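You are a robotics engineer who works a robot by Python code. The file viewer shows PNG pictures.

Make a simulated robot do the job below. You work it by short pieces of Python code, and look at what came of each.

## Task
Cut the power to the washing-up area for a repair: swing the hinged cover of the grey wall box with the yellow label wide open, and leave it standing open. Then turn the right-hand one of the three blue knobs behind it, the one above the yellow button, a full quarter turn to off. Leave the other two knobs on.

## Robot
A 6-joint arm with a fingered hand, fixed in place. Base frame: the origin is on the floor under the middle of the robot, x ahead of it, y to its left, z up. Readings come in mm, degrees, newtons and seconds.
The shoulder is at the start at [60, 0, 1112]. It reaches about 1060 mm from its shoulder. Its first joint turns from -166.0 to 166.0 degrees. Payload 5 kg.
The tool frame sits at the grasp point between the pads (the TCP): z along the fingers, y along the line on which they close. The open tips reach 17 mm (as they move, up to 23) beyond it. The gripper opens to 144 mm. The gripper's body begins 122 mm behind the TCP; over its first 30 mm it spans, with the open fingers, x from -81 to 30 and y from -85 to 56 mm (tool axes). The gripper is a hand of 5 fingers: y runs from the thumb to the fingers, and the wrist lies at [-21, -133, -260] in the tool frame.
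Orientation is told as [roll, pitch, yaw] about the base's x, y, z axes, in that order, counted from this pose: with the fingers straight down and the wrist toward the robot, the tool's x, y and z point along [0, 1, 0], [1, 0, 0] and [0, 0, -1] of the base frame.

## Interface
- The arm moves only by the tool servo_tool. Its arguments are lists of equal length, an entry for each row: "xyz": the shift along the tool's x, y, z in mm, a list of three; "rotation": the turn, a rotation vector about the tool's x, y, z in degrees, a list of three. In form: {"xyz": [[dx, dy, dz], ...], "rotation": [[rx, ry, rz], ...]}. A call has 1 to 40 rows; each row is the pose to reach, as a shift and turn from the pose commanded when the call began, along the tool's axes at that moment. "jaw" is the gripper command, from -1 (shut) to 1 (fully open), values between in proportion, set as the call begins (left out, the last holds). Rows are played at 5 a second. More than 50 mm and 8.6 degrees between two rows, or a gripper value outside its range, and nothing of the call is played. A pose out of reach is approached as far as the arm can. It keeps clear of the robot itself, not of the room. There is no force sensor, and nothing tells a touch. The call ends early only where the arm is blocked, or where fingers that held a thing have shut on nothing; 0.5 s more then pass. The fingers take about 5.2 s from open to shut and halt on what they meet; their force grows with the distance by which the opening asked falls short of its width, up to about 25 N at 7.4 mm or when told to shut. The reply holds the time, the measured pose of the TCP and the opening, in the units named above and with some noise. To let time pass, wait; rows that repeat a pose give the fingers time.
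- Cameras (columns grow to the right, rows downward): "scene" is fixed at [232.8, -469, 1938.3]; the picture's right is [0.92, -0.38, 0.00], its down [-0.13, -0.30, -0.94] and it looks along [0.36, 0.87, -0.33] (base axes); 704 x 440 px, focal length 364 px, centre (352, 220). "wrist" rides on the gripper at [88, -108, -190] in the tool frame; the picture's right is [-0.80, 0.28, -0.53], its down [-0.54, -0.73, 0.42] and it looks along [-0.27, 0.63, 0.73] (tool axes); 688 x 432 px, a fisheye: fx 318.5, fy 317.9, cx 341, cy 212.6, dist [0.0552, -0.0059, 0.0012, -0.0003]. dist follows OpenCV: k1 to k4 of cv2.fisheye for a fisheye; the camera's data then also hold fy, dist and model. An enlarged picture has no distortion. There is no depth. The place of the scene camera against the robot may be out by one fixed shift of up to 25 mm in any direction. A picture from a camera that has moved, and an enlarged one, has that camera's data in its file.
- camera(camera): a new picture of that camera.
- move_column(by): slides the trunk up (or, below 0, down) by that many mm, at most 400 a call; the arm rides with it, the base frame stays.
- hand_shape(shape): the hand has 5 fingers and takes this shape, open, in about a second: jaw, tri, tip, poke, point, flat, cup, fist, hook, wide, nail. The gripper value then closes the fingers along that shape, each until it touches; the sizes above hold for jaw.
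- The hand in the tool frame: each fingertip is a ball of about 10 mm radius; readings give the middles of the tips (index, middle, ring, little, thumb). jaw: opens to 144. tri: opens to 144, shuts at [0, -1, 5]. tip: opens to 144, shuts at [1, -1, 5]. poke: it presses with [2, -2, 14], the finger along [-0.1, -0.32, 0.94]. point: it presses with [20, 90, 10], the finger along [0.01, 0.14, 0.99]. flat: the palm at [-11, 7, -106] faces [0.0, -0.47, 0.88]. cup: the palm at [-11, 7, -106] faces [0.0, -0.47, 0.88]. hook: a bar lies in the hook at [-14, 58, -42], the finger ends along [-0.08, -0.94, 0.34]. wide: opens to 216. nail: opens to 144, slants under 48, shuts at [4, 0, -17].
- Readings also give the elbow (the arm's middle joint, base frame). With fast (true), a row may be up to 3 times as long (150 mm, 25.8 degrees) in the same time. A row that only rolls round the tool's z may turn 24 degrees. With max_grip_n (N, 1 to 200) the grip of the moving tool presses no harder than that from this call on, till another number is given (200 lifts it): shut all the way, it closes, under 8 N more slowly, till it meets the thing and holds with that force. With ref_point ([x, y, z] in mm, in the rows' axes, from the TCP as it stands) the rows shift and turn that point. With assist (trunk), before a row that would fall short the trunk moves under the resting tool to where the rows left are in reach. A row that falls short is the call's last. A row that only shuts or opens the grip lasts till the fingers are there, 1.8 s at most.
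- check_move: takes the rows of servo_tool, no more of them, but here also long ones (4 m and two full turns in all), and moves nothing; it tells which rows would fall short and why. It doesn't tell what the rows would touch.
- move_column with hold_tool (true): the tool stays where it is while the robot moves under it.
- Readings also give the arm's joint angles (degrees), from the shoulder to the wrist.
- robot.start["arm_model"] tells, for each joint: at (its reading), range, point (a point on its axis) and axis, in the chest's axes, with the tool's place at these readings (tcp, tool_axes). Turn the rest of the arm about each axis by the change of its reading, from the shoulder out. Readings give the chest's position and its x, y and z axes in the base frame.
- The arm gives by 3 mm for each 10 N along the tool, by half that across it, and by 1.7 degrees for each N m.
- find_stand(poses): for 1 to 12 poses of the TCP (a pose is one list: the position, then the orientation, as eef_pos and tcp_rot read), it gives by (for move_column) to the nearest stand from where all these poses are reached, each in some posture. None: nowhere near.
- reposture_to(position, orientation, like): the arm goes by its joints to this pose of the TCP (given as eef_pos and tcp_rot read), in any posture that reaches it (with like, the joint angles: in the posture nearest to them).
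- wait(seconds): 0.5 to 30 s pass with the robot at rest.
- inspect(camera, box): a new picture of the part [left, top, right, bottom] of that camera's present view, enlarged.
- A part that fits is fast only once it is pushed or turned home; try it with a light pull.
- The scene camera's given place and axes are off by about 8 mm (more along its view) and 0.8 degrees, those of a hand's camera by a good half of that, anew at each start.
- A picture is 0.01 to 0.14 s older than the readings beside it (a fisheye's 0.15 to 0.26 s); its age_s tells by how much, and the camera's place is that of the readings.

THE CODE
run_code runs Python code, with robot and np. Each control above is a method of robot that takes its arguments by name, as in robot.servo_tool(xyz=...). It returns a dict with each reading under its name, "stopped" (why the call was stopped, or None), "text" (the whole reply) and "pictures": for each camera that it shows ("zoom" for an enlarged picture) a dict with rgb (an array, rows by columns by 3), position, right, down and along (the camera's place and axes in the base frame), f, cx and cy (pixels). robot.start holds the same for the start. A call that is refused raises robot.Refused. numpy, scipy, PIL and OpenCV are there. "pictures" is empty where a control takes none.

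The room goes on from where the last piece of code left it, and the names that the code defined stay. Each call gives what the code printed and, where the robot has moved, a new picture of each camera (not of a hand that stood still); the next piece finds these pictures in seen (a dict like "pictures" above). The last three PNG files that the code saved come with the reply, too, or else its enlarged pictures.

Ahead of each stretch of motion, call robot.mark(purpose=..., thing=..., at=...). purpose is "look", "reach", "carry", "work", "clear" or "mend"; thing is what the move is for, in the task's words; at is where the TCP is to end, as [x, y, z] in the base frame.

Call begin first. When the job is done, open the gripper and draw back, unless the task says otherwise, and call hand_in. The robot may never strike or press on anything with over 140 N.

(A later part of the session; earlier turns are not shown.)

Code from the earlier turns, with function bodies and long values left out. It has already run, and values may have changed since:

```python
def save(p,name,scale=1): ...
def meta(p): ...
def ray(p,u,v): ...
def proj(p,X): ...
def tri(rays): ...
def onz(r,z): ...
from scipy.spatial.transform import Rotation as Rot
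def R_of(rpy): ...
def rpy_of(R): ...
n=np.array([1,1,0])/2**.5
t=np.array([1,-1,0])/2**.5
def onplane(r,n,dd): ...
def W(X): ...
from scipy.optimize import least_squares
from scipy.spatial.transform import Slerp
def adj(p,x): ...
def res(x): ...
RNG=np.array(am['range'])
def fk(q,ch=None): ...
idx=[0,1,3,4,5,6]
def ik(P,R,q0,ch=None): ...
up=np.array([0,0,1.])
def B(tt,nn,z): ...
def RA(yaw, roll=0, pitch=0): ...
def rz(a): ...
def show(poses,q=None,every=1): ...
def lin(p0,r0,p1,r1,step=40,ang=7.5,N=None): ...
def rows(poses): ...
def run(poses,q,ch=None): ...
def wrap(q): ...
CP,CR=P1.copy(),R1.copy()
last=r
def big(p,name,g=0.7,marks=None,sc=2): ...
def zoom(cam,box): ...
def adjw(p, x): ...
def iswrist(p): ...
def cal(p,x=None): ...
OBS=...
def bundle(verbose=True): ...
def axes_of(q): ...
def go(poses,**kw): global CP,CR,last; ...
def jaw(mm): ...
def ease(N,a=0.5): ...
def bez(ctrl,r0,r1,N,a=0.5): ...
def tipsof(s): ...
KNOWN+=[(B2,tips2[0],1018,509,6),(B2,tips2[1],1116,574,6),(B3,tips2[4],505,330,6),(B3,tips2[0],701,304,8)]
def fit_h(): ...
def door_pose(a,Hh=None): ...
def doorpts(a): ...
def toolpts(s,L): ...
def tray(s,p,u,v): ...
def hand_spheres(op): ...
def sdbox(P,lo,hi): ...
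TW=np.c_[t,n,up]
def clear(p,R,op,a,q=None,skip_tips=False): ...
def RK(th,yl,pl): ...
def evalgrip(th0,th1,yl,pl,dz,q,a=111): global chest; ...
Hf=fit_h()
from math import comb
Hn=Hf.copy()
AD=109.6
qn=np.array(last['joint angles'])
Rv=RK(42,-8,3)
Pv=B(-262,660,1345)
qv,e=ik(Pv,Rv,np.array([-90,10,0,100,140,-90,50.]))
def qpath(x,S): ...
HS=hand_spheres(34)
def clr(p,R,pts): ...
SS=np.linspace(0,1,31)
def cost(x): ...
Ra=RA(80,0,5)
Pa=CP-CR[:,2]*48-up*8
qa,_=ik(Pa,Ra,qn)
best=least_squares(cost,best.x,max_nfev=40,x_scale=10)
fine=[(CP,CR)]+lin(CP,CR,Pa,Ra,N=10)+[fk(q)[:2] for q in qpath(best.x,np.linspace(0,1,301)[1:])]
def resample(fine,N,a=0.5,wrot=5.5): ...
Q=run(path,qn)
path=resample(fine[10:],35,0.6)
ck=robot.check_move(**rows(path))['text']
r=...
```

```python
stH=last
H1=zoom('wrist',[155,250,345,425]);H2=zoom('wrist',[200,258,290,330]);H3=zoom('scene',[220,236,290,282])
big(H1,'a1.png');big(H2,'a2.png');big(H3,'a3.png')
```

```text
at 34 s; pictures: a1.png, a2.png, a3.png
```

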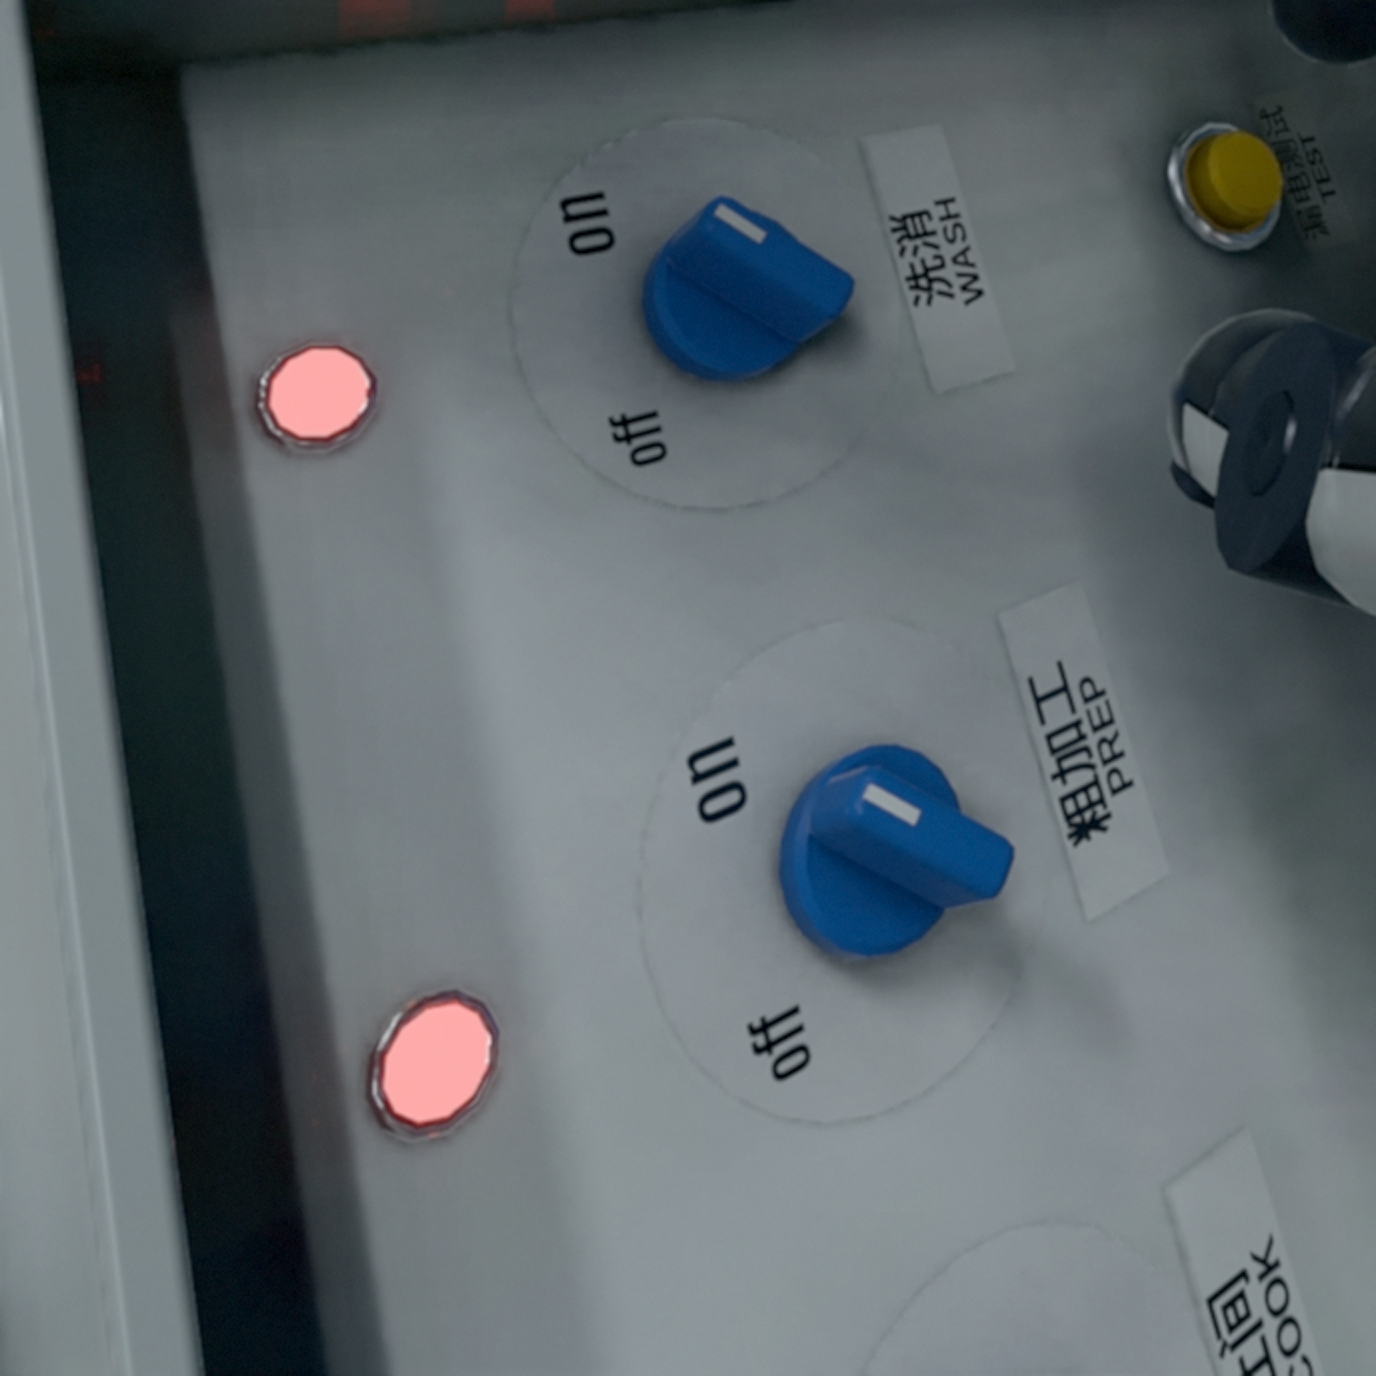

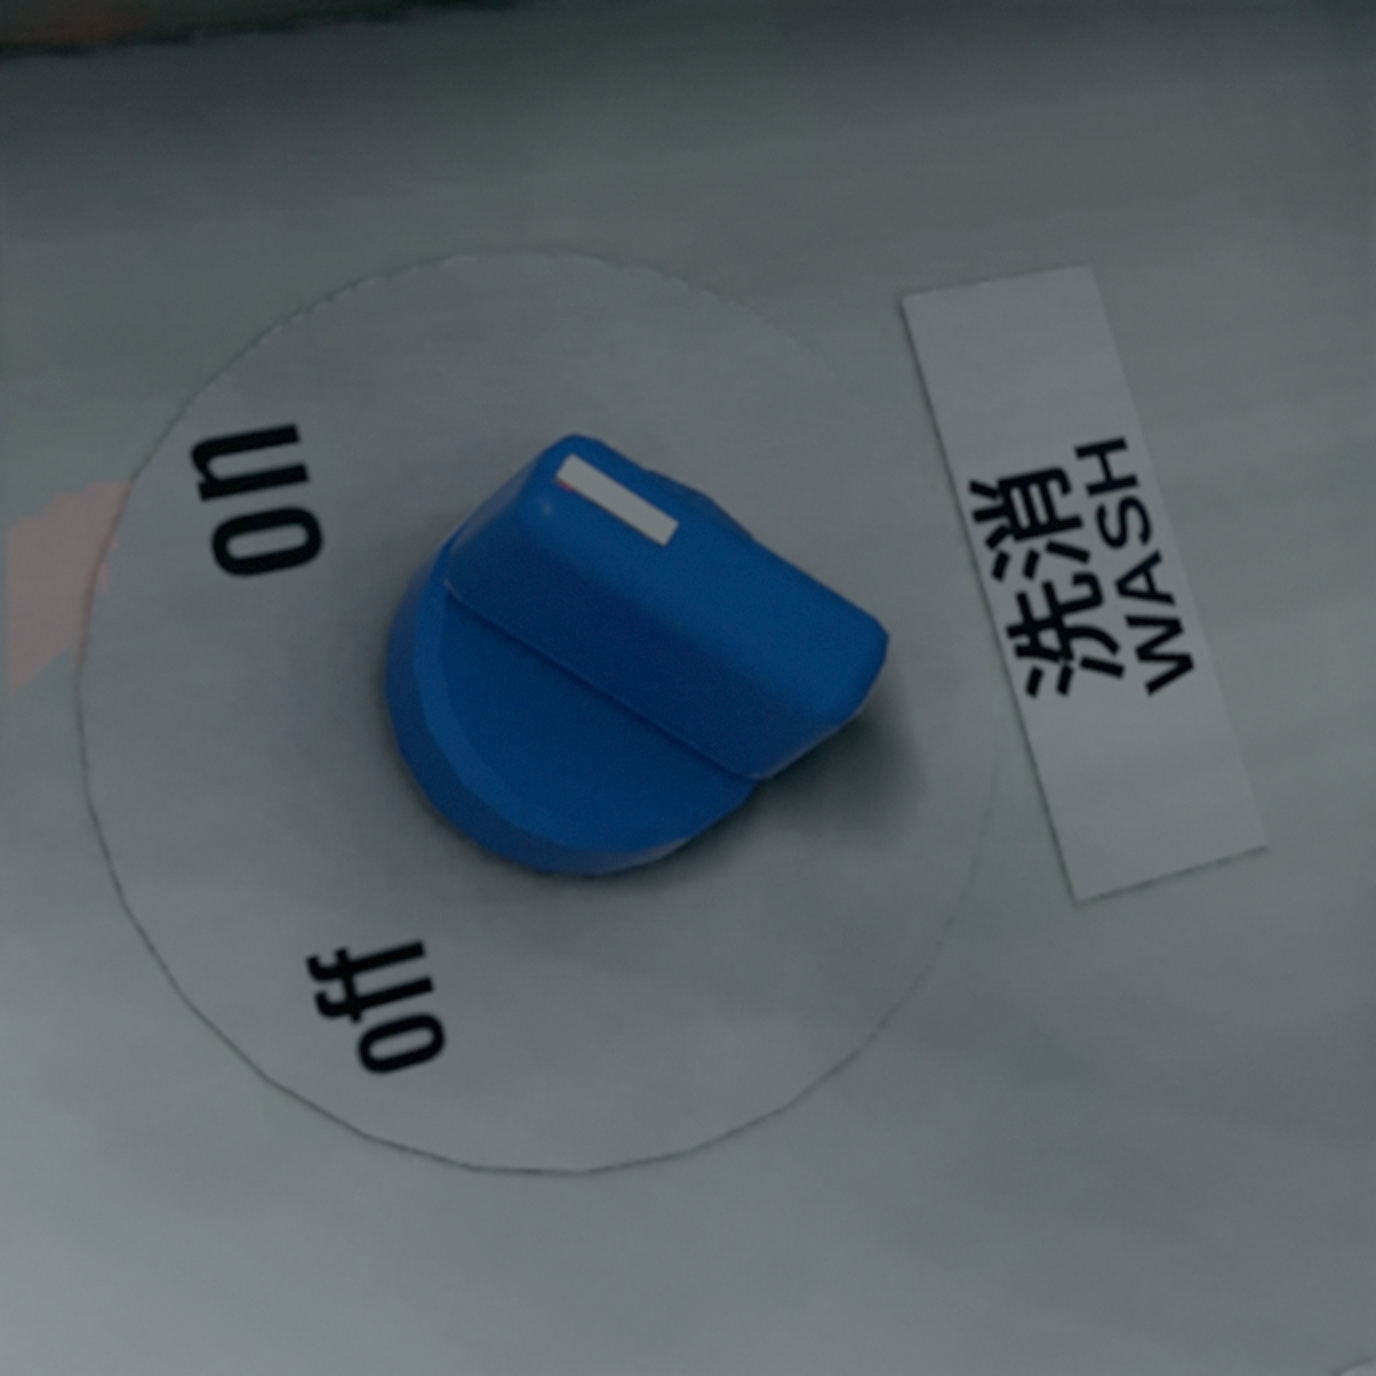

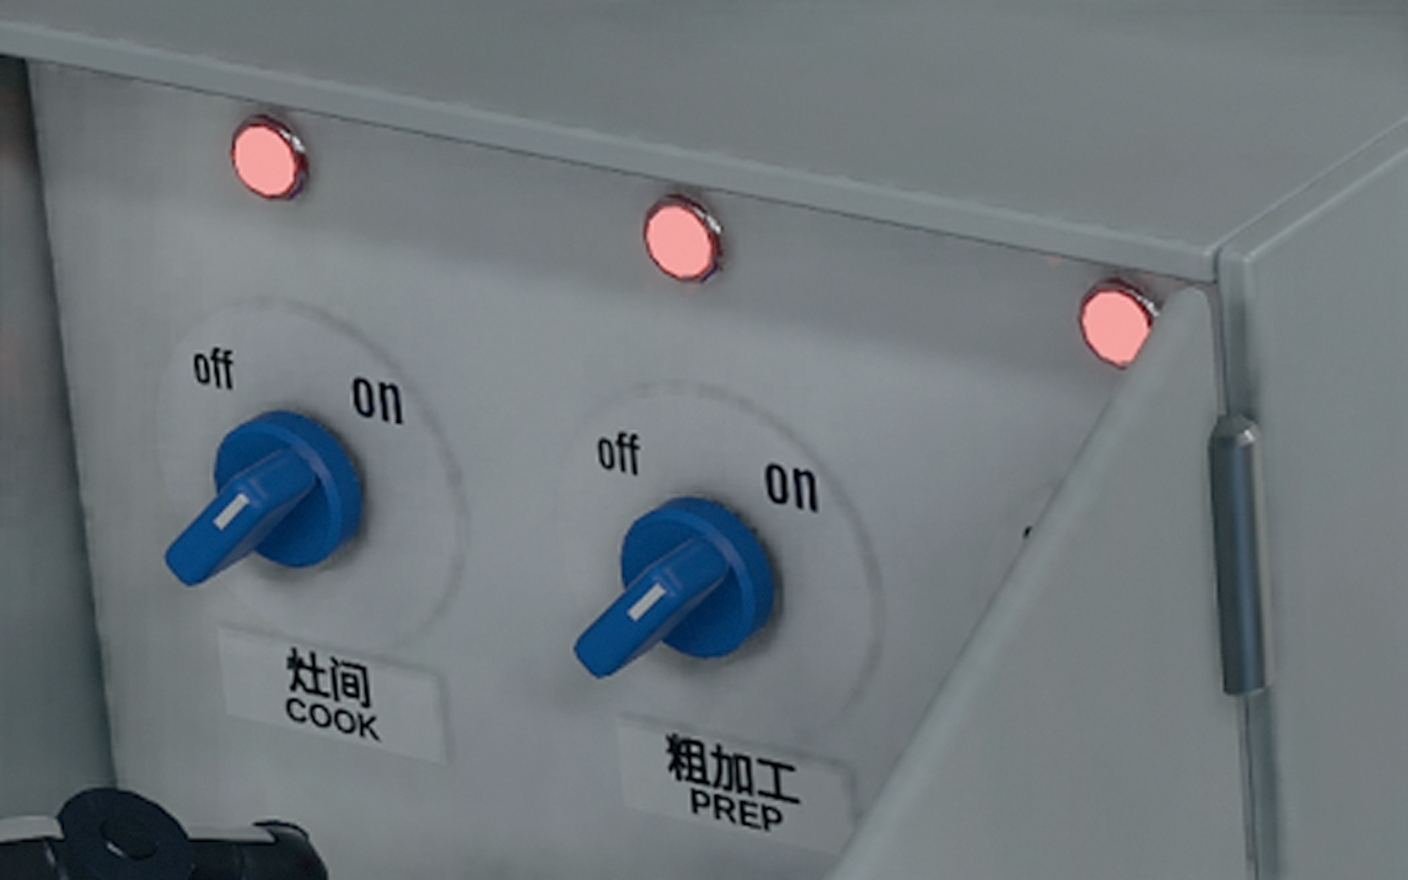

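```python
OBS.update({
'lamp2':[(H1,437,1063),(H3,680,241)],
'lamp3':[(H1,318,393),(H3,1116,326)],
'mark2':[(H1,892,804),(H3,647,601)],
'on2':[(H1,716,781),(H3,792,487)],
'off2':[(H1,780,1044),(H3,619,452)],
'prep_tl':[(H1,1087,922),(H3,617,714)],
'prep_tr':[(H1,999,613),(H3,851,766)],
'cook_tr':[(H1,1165,1187),(H3,440,678)],
'cook_br':[(H1,1248,1126),(H3,446,765)],
})
XC,PT=bundle()
pn=np.mean([PT[k]@n for k in('on2','off2','prep_tl','prep_tr')]);tn=PT['mark2']@n
def circ(p,uvs,nn):
    X=np.array([W(onplane(ray(cal(p),u/2,v/2),n,nn)) for u,v in uvs])[:,[0,2]]
    s=np.linalg.lstsq(np.c_[2*X,np.ones(len(X))],(X**2).sum(1),rcond=None)[0];r=np.sqrt(s[2]+s[0]**2+s[1]**2)
    return s[:2],r,np.linalg.norm(X-s[:2],axis=1)-r
print('dial3',circ(H2,[(78,685),(128,482),(290,322),(510,252),(125,908),(268,1080),(578,1174),(780,1109),(855,1053),(995,780)],pn-0.5))
print('dial2',circ(H1,[(640,880),(715,680),(850,618),(690,1040),(830,1124),(950,1078),(1022,975)],pn-0.5))
for nm,uv in [('mark top',(566,468)),('mark bot',(672,535)),('c1',(575,434)),('c2',(889,634)),('c3',(845,700)),('c4',(535,490))]:
    print(nm,W(onplane(ray(cal(H2),uv[0]/2,uv[1]/2),n,tn)))
for nn in (pn-6,pn-9,pn-12):
    print('root',[W(onplane(ray(cal(H2),u/2,v/2),n,nn)) for u,v in[(462,603),(745,777)]])
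print('skirt',circ(H2,[(387,680),(402,618),(410,765),(480,848),(590,876)],pn-1))
print('right wall',W(onplane(ray(cal(H1),182/2,68/2),n,pn)),W(onplane(ray(cal(H1),700/2,10/2),n,pn)))
print('button',W(onplane(ray(cal(H1),1224/2,188/2),n,pn-2)))
```

```text
[ 5.063  3.177 12.754  0.076 -0.197  0.517 -1.877  4.93  12.398 -0.199
 -0.079 -0.063] [4.069 2.393 4.014 0.17  0.134 0.158 0.69  0.816 0.895 0.115 0.108 0.073] rms 0.5097560305589065 3.5423329253351925
lab_tl [-400.1  767.9 1390.6] [0.9 0.9 0.7]
lab_tr [-240.5  768.4 1390.5] [0.9 0.8 0.7]
lab_br [-240.6  768.3 1331.2] [0.9 0.8 0.8]
lab_bl [-400.2  767.9 1331.3] [0.9 0.9 0.8]
door_tl [-488.5  767.9 1459.9] [1.  1.3 0.8]
door_tr [-151.6  770.1 1459.8] [1.2 1.  0.8]
hinge1_mid [-156.1  766.4 1410.9] [1.2 0.9 0.9]
foot_top [-465.6  767.9 1390.1] [0.9 1.6 1. ]
foot_bot [-465.6  767.8 1189.4] [1.  1.7 1.5]
gate [-587.4  766.8 1440.5] [1.2 3.5 1.1]
push_ll [ 116.1  804.8 1128.5] [2.  1.5 2. ]
push_lr [ 201.6  803.8 1128.8] [2.1 1.4 2. ]
blue [ 156.9  858.3 1050.1] [4.9 6.8 7. ]
splash [356.2 893.8 959.3] [3.3 2.  3.1]
tile [442.5 902.9 897. ] [3.7 1.9 3.6]
win_tl [ 146.6  805.6 1320.2] [2.  1.4 1.4]
win_br [ 173.1  806.1 1232.8] [2.1 1.4 1.6]
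lamp2 [-319.8  836.1 1411.5] [1.1 1.6 1.1]
lamp3 [-219.6  835.6 1411.8] [1.1 1.2 1. ]
mark2 [-312.6  808.  1348.6] [1.1 1.6 1.3]
on2 [-299.2  837.3 1362.9] [1.1 1.6 1.3]
off2 [-340.   836.8 1362.8] [1.1 1.9 1.3]
prep_tl [-347.1  837.2 1303.7] [1.1 2.1 1.6]
prep_tr [-291.3  837.9 1303.3] [1.1 1.7 1.5]
cook_tr [-390.7  836.9 1303.3] [1.2 2.6 1.9]
cook_br [-390.3  835.5 1284.4] [1.2 2.6 2. ]
dial3 (array([-219.795, 1342.466]), np.float64(37.84908374523893), array([-0.082,  0.363, -0.249,  0.004, -0.052, -0.058,  0.086, -0.055,
       -0.025,  0.064]))
dial2 (array([-318.944, 1341.785]), np.float64(38.24065331332595), array([-0.064,  1.011, -0.629, -0.98 ,  0.395,  0.616, -0.389]))
mark top [-209.566  808.024 1351.702]
mark bot [-216.353  808.024 1344.885]
c1 [-207.066  808.024 1350.338]
c2 [-227.665  808.024 1329.706]
c3 [-231.893  808.024 1334.759]
c4 [-210.793  808.024 1354.478]
root [array([-212.413,  831.284, 1351.653]), array([-231.354,  831.284, 1332.565])]
root [array([-213.153,  828.284, 1352.982]), array([-231.921,  828.284, 1334.068])]
root [array([-213.893,  825.284, 1354.312]), array([-232.489,  825.284, 1335.571])]
skirt (array([-219.844, 1341.528]), np.float64(15.497334932470018), array([ 0.175, -0.066, -0.176,  0.075, -0.009]))
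right wall [-159.209  837.284 1423.225] [-158.877  837.284 1330.745]
button [-220.536  835.284 1215.098]
at 34 s; pictures: none, as the robot has not moved
```

```python
KC=B(-219.7,818,1342)
robot.mark(purpose='reach',thing='right-hand blue knob',at=(KC-n*45).round(0).tolist())
r=robot.hand_shape(shape='tri');last=r;print(r['text'])
I1=zoom('scene',[185,265,275,335]);stI=last;big(cal(I1),'a1.png',marks=tipsof(last),g=0.55)
```

```text
t: 34.9
eef_pos: [280.1, 651.4, 1345.0]
tcp_rot: [79.5, 41.7, -55.7]
opening: 135.1
shape: tri
fingertips: [[12.3, 80.8, 5.3], [-12.0, 79.9, 5.8], [-35.7, -11.0, -72.0], [-52.1, -12.4, -79.6], [0.0, -82.3, 3.0]]
joint angles: [-94.1, 20.5, 0.0, 71.6, 151.7, -100.9, 61.5]
elbow: [50.4, 158.4, 1429.6]
trunk travel left (down, up): [-521.0, 69.0]
chest position: [-1.2, 2.5, 1111.6]
chest axes: [[1.0, 0.0, 0.0004], [0.0, 1.0, -0.0021], [-0.0004, 0.0021, 1.0]]
at 35 s; pictures: scene, wrist, a1.png
```

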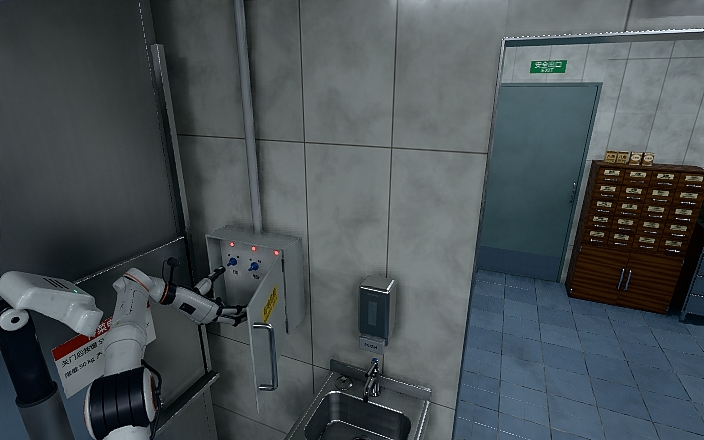

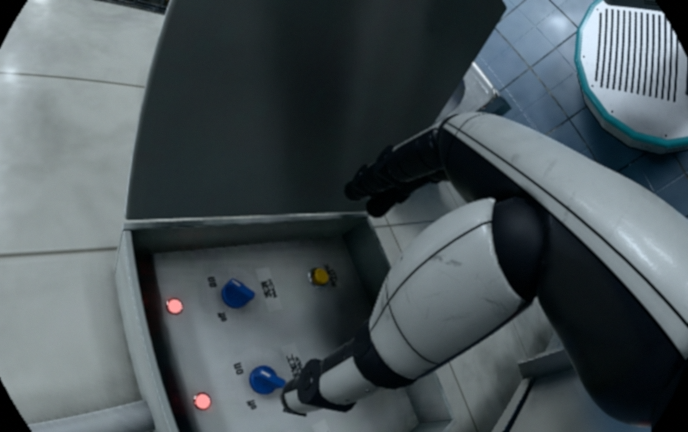

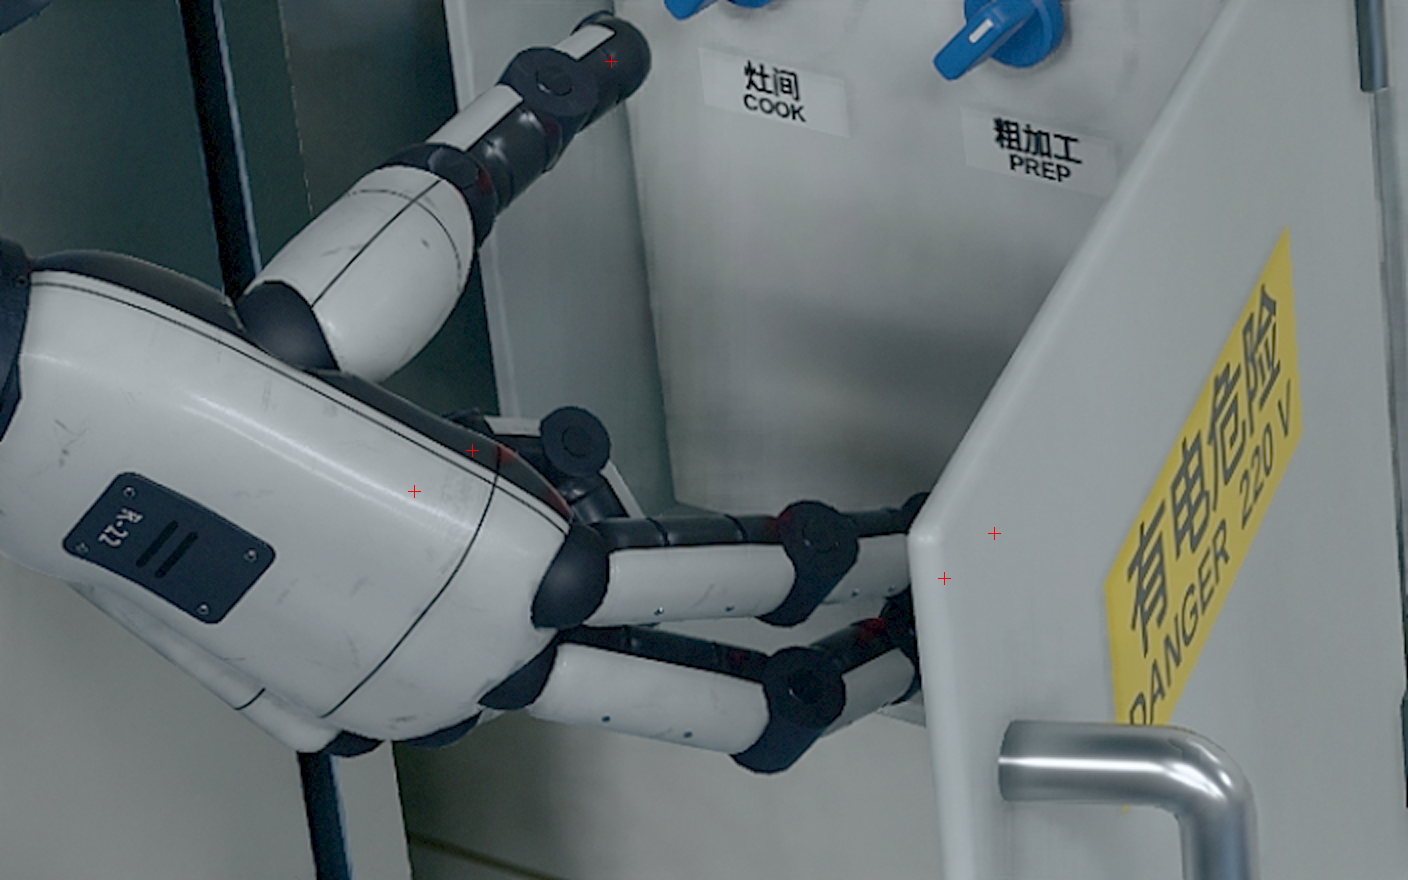

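```python
def hand_spheres(op):
    k=op/37
    ch=[[(12,10+op/2,6,10),(13,17+24*k,-16,12),(14,29+21*k,-49,12),(17,42,-113,15),(5,-60,-180,32)],
        [(-12,10+op/2,6,10),(-12,26+20*k,-14,12),(-12,50+18*k,-48,13),(-10,47,-117,15),(-20,-60,-180,34)],
        [(-36,-11,-72,10),(-36,8,-52,12),(-37,42,-57,12),(-39,41,-114,15),(-40,-60,-180,32)],
        [(-52,-12,-80,10),(-55,4,-64,11),(-61,30,-70,12),(-68,27,-116,15),(-50,-50,-170,28)],
        [(0,-11-op/2,4,11),(0,-29-17*k,-25,14),(0,-48-8*k,-65,19),(0,-52,-100,24),(-3,-45,-140,25)]]
    S=[]
    for c in ch:
        c=np.array(c,float)
        for a,b in zip(c[:-1],c[1:]): S+=[a+(b-a)*s for s in(0,.25,.5,.75)]
        S.append(c[-1])
    S+=[(88,-110,-195,26),(55,-100,-200,15),(-21,-80,-190,45),(-21,-105,-223,50),(-21,-133,-260,68)]
    return np.array(S,float)
K=B(-219.7,815.5,1342);tipc=np.array([0,-0.5,5])
for yl,pl in((-6,0),(-8,0),(-8,4),(-10,0),(-10,4)):
    q=np.array(last['joint angles']);print('lean',yl,pl)
    for th,op in((45,24),(22,9),(0,9),(-22,9),(-45,9),(-55,9),(-45,22)):
        R=RK(th,yl,pl);p=K-R@tipc;q,e=ik(p,R,q);c=clear(p,R,op,AD,q)
        print('  ',th,op,q.round(0),round(e),c['door'],c['right'],c['top'])
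```

```text
lean -6 0
   45 24 [-82.  37.   0.  48. 148. -89.  49.] 0 (16.6, 7) (16.2, 6) (54.0, 76)
   22 9 [-84.  40.   0.  52. 133. -95.  44.] 0 (11.2, 25) (14.4, 24) (74.2, 76)
   0 9 [-84.  41.   0.  59. 119. -99.  40.] 0 (3.6, 25) (7.4, 24) (85.5, 6)
   -22 9 [ -83.   40.    0.   69.  104. -101.   36.] 0 (2.8, 25) (6.3, 24) (76.7, 7)
   -45 9 [ -80.   39.    0.   78.   87. -103.   30.] 0 (1.7, 59) (11.4, 24) (70.7, 8)
   -55 9 [ -78.   37.    0.   82.   79. -104.   27.] 0 (-1.9, 59) (15.6, 24) (67.0, 25)
   -45 22 [ -80.   39.    0.   78.   87. -103.   30.] 0 (1.7, 59) (7.7, 24) (65.6, 7)
lean -8 0
   45 24 [-82.  40.   0.  43. 151. -94.  48.] 0 (17.9, 7) (17.3, 6) (51.9, 76)
   22 9 [-84.  43.   0.  47. 136. -99.  44.] 0 (13.6, 25) (16.5, 24) (72.9, 76)
   0 9 [ -84.   43.    0.   56.  121. -102.   40.] 0 (6.2, 25) (9.7, 24) (85.5, 6)
   -22 9 [ -83.   42.    0.   66.  105. -104.   36.] 0 (5.1, 25) (8.5, 24) (77.4, 7)
   -45 9 [ -80.   40.    0.   76.   88. -106.   31.] 0 (3.8, 59) (13.2, 24) (72.1, 7)
   -55 9 [ -78.   39.    0.   81.   80. -107.   28.] 0 (-0.2, 59) (17.1, 24) (69.0, 25)
   -45 22 [ -80.   40.    0.   76.   88. -106.   31.] 0 (3.8, 59) (9.6, 23) (67.0, 7)
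lean -8 4
   45 24 [-81.  38.   0.  44. 154. -92.  43.] 0 (15.5, 8) (15.3, 6) (48.6, 76)
   22 9 [-83.  42.   0.  46. 139. -98.  39.] 0 (12.6, 25) (15.8, 24) (68.5, 76)
   0 9 [ -84.   43.    0.   54.  124. -101.   35.] 0 (6.5, 25) (10.2, 24) (82.5, 7)
   -22 9 [ -83.   42.    0.   63.  109. -104.   31.] 0 (6.8, 25) (10.0, 24) (74.3, 8)
   -45 9 [ -81.   41.    0.   74.   92. -106.   26.] 0 (9.1, 59) (15.5, 24) (69.4, 8)
   -55 9 [ -79.   40.    0.   78.   84. -106.   23.] 0 (5.6, 59) (19.8, 24) (67.2, 25)
   -45 22 [ -81.   41.    0.   74.   92. -106.   26.] 0 (9.1, 59) (11.6, 23) (64.5, 7)
lean -10 0
   45 24 [-82.  43.   0.  37. 154. -98.  47.] 0 (19.2, 7) (18.5, 6) (49.8, 76)
   22 9 [ -84.   46.    0.   42.  138. -102.   43.] 0 (16.0, 25) (18.6, 24) (71.6, 76)
   0 9 [ -84.   45.    0.   52.  122. -104.   40.] 0 (8.7, 25) (12.0, 24) (85.5, 6)
   -22 9 [ -83.   44.    0.   63.  107. -107.   37.] 0 (7.5, 25) (10.7, 24) (78.2, 7)
   -45 9 [ -80.   42.    0.   74.   89. -109.   32.] 0 (5.8, 59) (15.0, 24) (73.5, 7)
   -55 9 [ -78.   41.    0.   79.   81. -109.   29.] 0 (1.5, 59) (18.6, 24) (71.1, 25)
   -45 22 [ -80.   42.    0.   74.   89. -109.   32.] 0 (5.8, 59) (10.9, 23) (68.4, 7)
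lean -10 4
   45 24 [-81.  42.   0.  38. 157. -97.  43.] 0 (16.8, 7) (16.4, 6) (46.5, 76)
   22 9 [ -84.   45.    0.   41.  141. -102.   38.] 0 (15.0, 25) (18.0, 24) (67.1, 77)
   0 9 [ -84.   45.    0.   49.  126. -104.   35.] 0 (9.0, 25) (12.5, 24) (82.6, 7)
   -22 9 [ -84.   44.    0.   60.  110. -106.   32.] 0 (9.2, 25) (12.2, 24) (75.1, 7)
   -45 9 [ -81.   42.    0.   72.   93. -109.   27.] 0 (11.2, 59) (17.3, 23) (71.0, 8)
   -55 9 [ -79.   41.    0.   76.   85. -109.   25.] 0 (7.4, 59) (21.0, 23) (69.4, 25)
   -45 22 [ -81.   42.    0.   72.   93. -109.   27.] 0 (11.2, 59) (12.9, 23) (65.9, 7)
at 35 s; pictures: none, as the robot has not moved
```

```python
K=B(-219.7,816,1342);YL,PL=-10,4
Rk=RK(44,YL,PL);Pk=K-Rk@tipc;pre=Pk-n*35
path=bez([CP,pre-n*55-t*8,pre],CR,Rk,19,0.4)
for i,(p,R) in enumerate(path):
    op=max(26,144-27.7*0.2*(i+1))
    if i%2==0: print(i,round(op),W(p).round(0),min(clear(p,R,op,AD).values()))
ck=robot.check_move(**rows(path))['text'];print(ck)
assert ck.startswith('every row') and min(min(clear(p,R,max(26,144-27.7*0.2*(i+1)),AD).values())[0] for i,(p,R) in enumerate(path))>12
robot.mark(purpose='reach',thing='right-hand blue knob',at=pre.round(0).tolist())
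r=go(path,jaw=jaw(26))
def knobpts(th,c=(-219.7,1342),top=808):
    u=t*np.sin(np.radians(th))+up*np.cos(np.radians(th));v=np.cross(n,u)
    return np.array([B(c[0],top,c[1])+u*a+v*b for a,b in[(0,0),(4.4,0),(14,0),(16,4.2),(16,-4.2),(-16,4.2),(-16,-4.2)]]+[B(c[0]+38*np.cos(a),837,c[1]+38*np.sin(a)) for a in np.arange(0,6.28,0.524)])
J1=zoom('wrist',[210,200,390,360]);stJ=last
big(cal(J1),'a1.png',marks=np.r_[tipsof(last),knobpts(45)],g=0.55)
```

```text
0 138 [-260.  664. 1345.] (48.5, 4)
2 127 [-254.  675. 1344.] (44.7, 4)
4 116 [-248.  687. 1344.] (39.5, 4)
6 105 [-242.  701. 1344.] (33.8, 4)
8 94 [-236.  716. 1343.] (28.3, 4)
10 83 [-231.  730. 1343.] (23.4, 4)
12 72 [-226.  744. 1343.] (19.6, 4)
14 61 [-223.  757. 1343.] (17.0, 4)
16 50 [-221.  768. 1343.] (16.0, 4)
18 39 [-220.  776. 1343.] (16.4, 4)
every row is in reach
fingertips at the last pose, as now bent (base frame): [[434.0, 650.0, 1294.0], [421.0, 661.0, 1277.0], [311.0, 675.0, 1338.0], [295.0, 678.0, 1328.0], [364.0, 758.0, 1399.0]]
t: 41.4
eef_pos: [393.3, 704.6, 1342.9]
tcp_rot: [76.4, 43.1, -58.9]
opening: 25.5
shape: tri
fingertips: [[13.1, 23.0, 5.2], [-13.7, 22.7, 4.7], [-34.7, -9.4, -77.8], [-50.8, -11.6, -87.7], [0.0, -23.9, 3.4]]
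joint angles: [-83.1, 33.5, 0.0, 50.8, 154.2, -95.4, 47.0]
elbow: [88.3, 224.8, 1384.3]
joints allow a turn about the tool's z of: [20.0, -210.0]
trunk travel left (down, up): [-521.0, 69.0]
chest position: [-0.7, 2.9, 1111.6]
chest axes: [[1.0, 0.0, -0.0001], [0.0, 1.0, -0.0024], [0.0001, 0.0024, 1.0]]
W [-220.122  776.333 1342.9  ] err(tool) [ 0.021 -0.604  0.229] [-0.105  0.006 -0.042]
at 41 s; pictures: scene, wrist, a1.png
```

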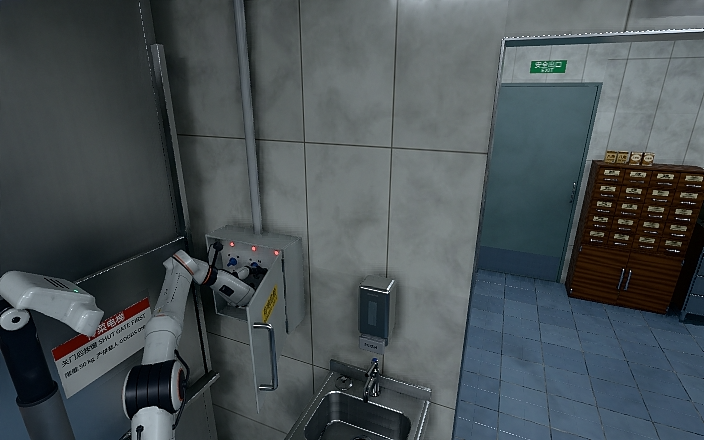

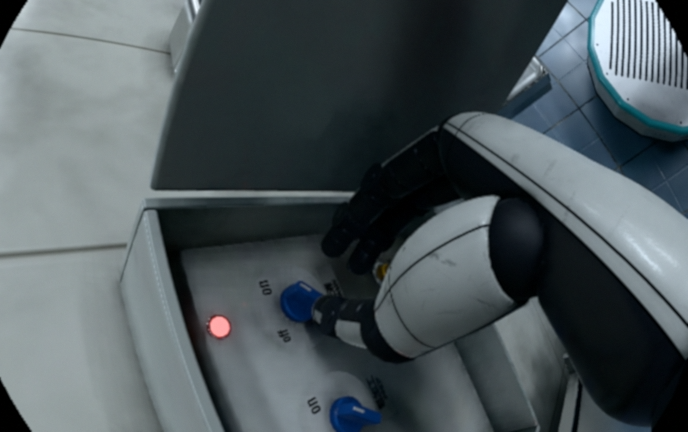

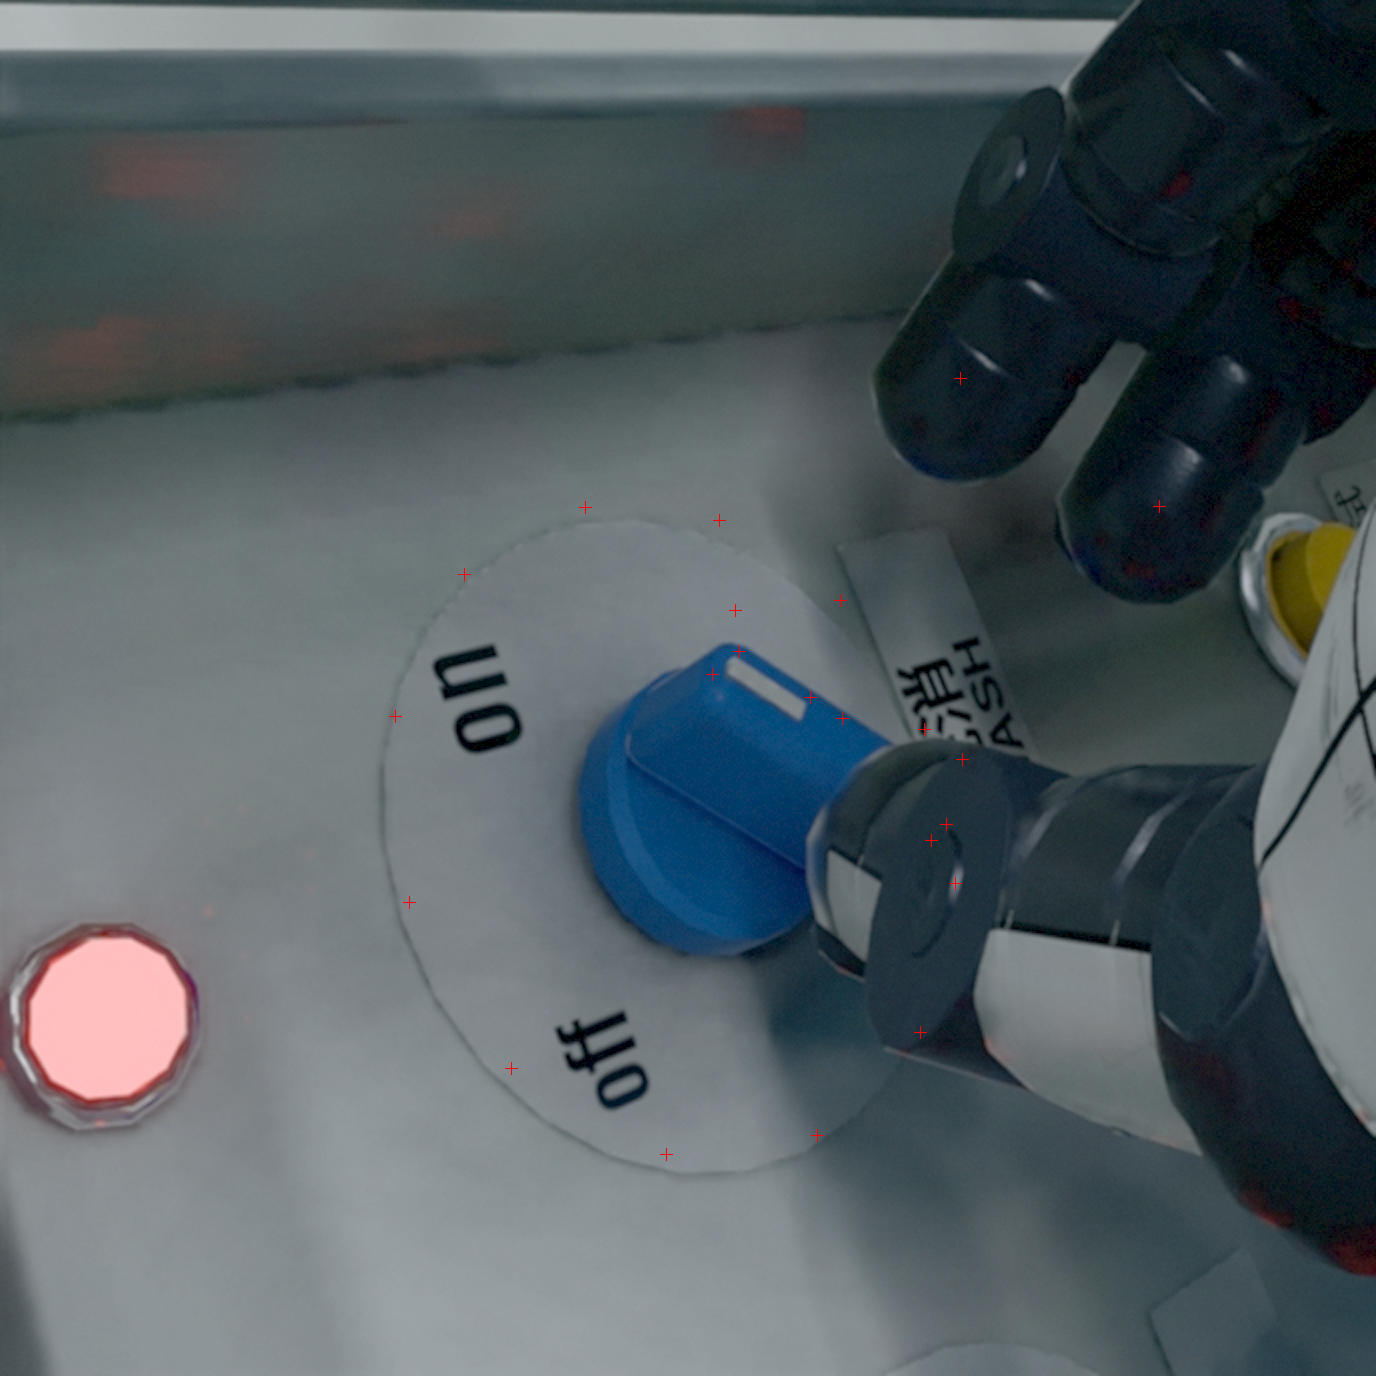

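```python
tj=tipsof(stJ)
OBS['lamp3']+=[(J1,108,1018)]
OBS.update({'mark3':[(H2,619,501),(J1,766,689)],'on3':[(H2,257,501),(J1,478,699)],'off3':[(H2,376,1008),(J1,603,1059)],'wash_tr':[(H2,901,297),(J1,838,547)]})
OBS['prep_tr']+=[(J1,1150,1313)]
KNOWN+=[(J1,tj[0],962,393,7),(J1,tj[1],1148,515,7),(J1,tj[4],930,858,9)]
XC,PT=bundle(False);print(XC)
for k in('lamp2','lamp3','mark2','mark3','on2','on3','off2','off3','wash_tr','prep_tr'):print(k,W(PT[k]))
for nn in(837,839,841):
    print(nn,circ(J1,[(381,790),(420,640),(520,542),(625,518),(745,552),(430,990),(545,1120),(700,1175),(825,1143)],nn)[:2],circ(H2,[(78,685),(128,482),(290,322),(510,252),(125,908),(268,1080),(578,1174),(780,1109),(855,1053),(995,780)],nn)[:2],circ(H3,[(685,382),(790,418),(860,510),(882,610),(850,705),(570,440)],nn)[:2])
J2=zoom('scene',[215,245,290,310]);big(cal(J2),'a1.png',marks=tj,g=0.55)
```

```text
[ 4.694  2.524 14.071  0.041 -0.234  0.539 -1.644  3.054 11.997 -0.432
 -0.103 -0.147]
lamp2 [-319.822  835.543 1411.928]
lamp3 [-220.28   836.075 1412.127]
mark2 [-312.623  807.46  1348.911]
mark3 [-212.815  811.046 1347.066]
on2 [-299.281  836.823 1363.152]
on3 [-199.487  839.912 1362.24 ]
off2 [-340.186  836.421 1363.001]
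off3 [-240.668  838.997 1362.545]
wash_tr [-191.731  840.542 1302.004]
prep_tr [-292.095  838.549 1303.098]
837 (array([-220.688, 1343.571]), np.float64(37.71245919752907)) (array([-219.677, 1342.41 ]), np.float64(37.95092742061347)) (array([-318.495, 1343.771]), np.float64(38.64567183392536))
839 (array([-220.435, 1342.065]), np.float64(38.06748498901776)) (array([-219.245, 1341.487]), np.float64(38.17638462931435)) (array([-320.129, 1342.553]), np.float64(38.72304712251052))
841 (array([-220.182, 1340.56 ]), np.float64(38.42251078050589)) (array([-218.814, 1340.564]), np.float64(38.40184183793904)) (array([-321.764, 1341.334]), np.float64(38.80042241110321))
at 41 s; pictures: a1.png
```

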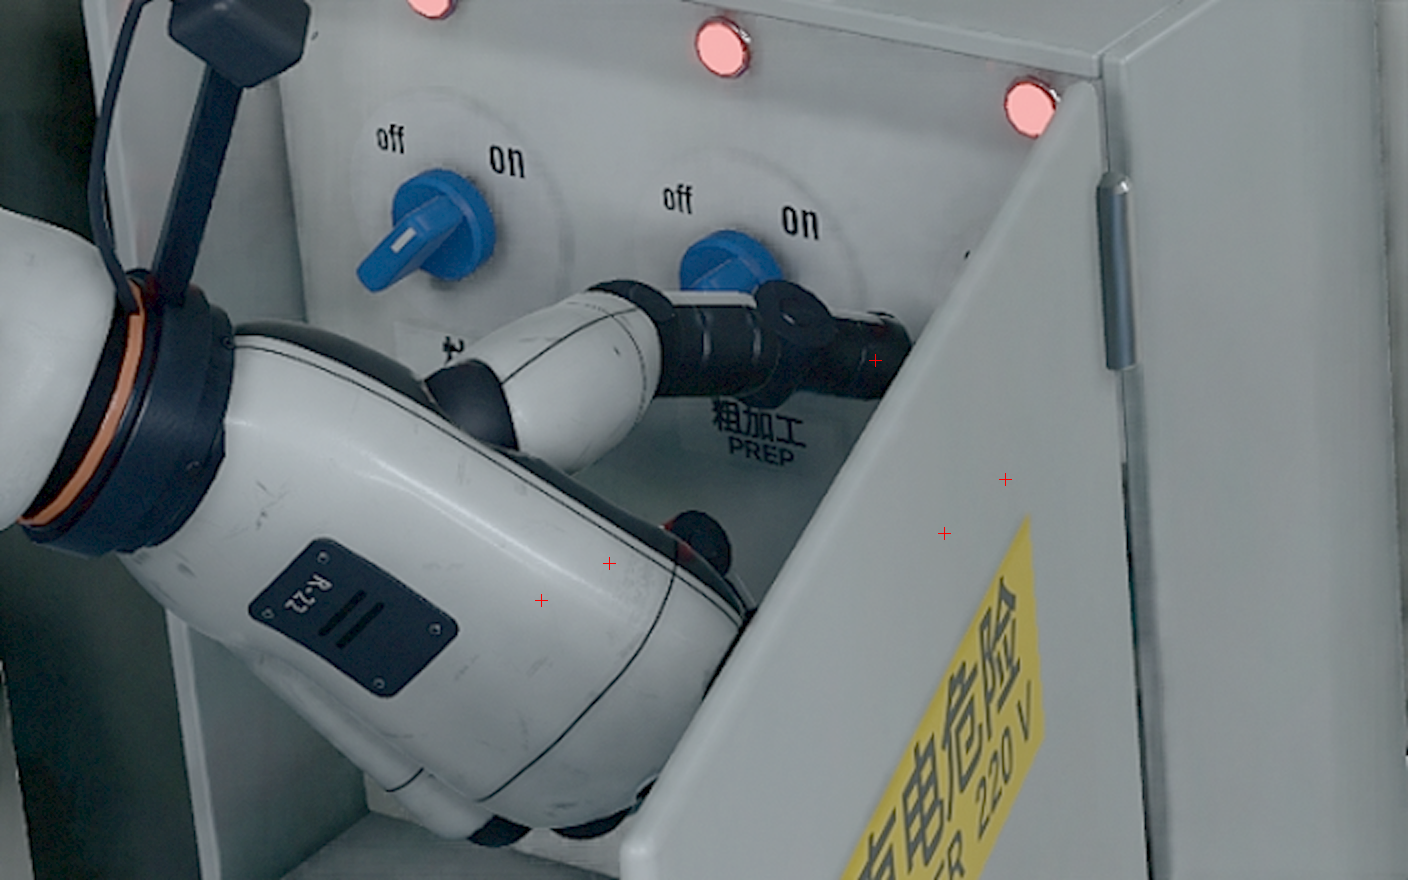

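```python
K=B(-220.3,817.3,1342.2);tipc=np.array([1.2,-0.5,4.5])
Rk=RK(44,YL,PL);Pk=K-Rk@tipc
path=bez([CP,Pk],CR,Rk,4,0.7)
ck=robot.check_move(**rows(path))['text'];print(ck);assert ck.startswith('every row')
robot.mark(purpose='reach',thing='right-hand blue knob',at=Pk.round(0).tolist())
r=go(path)
r=go([(Pk,Rk)],jaw=-1)
L1=zoom('wrist',[240,190,400,350]);stL=last
big(cal(L1),'a1.png',marks=np.r_[tipsof(last),knobpts(45,(-220.3,1342.2),809.5)],g=0.55)
print([W(x) for x in tipsof(last)])
```

```text
every row is in reach
fingertips at the last pose, as now bent (base frame): [[438.0, 715.0, 1334.0], [424.0, 726.0, 1316.0], [337.0, 703.0, 1337.0], [320.0, 704.0, 1328.0], [412.0, 749.0, 1357.0]]
t: 42.5
eef_pos: [418.2, 731.4, 1340.7]
tcp_rot: [76.3, 43.1, -59.0]
opening: 25.5
shape: tri
fingertips: [[13.1, 23.0, 5.2], [-13.7, 22.7, 4.7], [-34.7, -9.4, -77.8], [-50.8, -11.6, -87.7], [0.0, -23.9, 3.4]]
joint angles: [-81.2, 42.3, 0.0, 36.6, 156.3, -97.7, 42.4]
elbow: [99.6, 264.5, 1348.3]
joints allow a turn about the tool's z of: [10.0, -210.0]
trunk travel left (down, up): [-521.0, 69.0]
chest position: [0.3, 3.3, 1111.1]
chest axes: [[1.0, 0.0, -0.0001], [0.0, 1.0, -0.0026], [0.0001, 0.0026, 1.0]]
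W [-221.466  812.89  1340.7  ] err(tool) [-0.985  0.466  0.335] [-0.176 -0.025 -0.024]
t: 44.0
eef_pos: [417.9, 731.7, 1340.7]
tcp_rot: [76.8, 43.2, -58.3]
opening: 10.4
shape: tri
fingertips: [[12.4, 13.7, 4.8], [-11.9, 13.3, 5.3], [-35.7, -9.8, -85.4], [-51.3, -9.6, -95.2], [-0.8, -13.1, 2.5]]
joint angles: [-81.2, 41.6, 0.0, 38.1, 155.6, -96.4, 42.5]
elbow: [100.5, 259.8, 1351.4]
joints allow a turn about the tool's z of: [10.0, -210.0]
trunk travel left (down, up): [-521.0, 69.0]
chest position: [0.4, 3.0, 1111.1]
chest axes: [[1.0, -0.0001, -0.0001], [0.0001, 1.0, -0.0023], [0.0001, 0.0023, 1.0]]
W [-221.89  812.89 1340.7 ] err(tool) [-1.282  0.166  0.302] [ 0.344 -0.004 -0.046]
[array([-203.132,  816.167, 1339.323]), array([-220.417,  815.052, 1322.268]), array([-260.008,  728.089, 1336.288]), array([-271.508,  717.343, 1326.711]), array([-231.565,  817.49 , 1348.684])]
at 44 s; pictures: scene, wrist, a1.png
```

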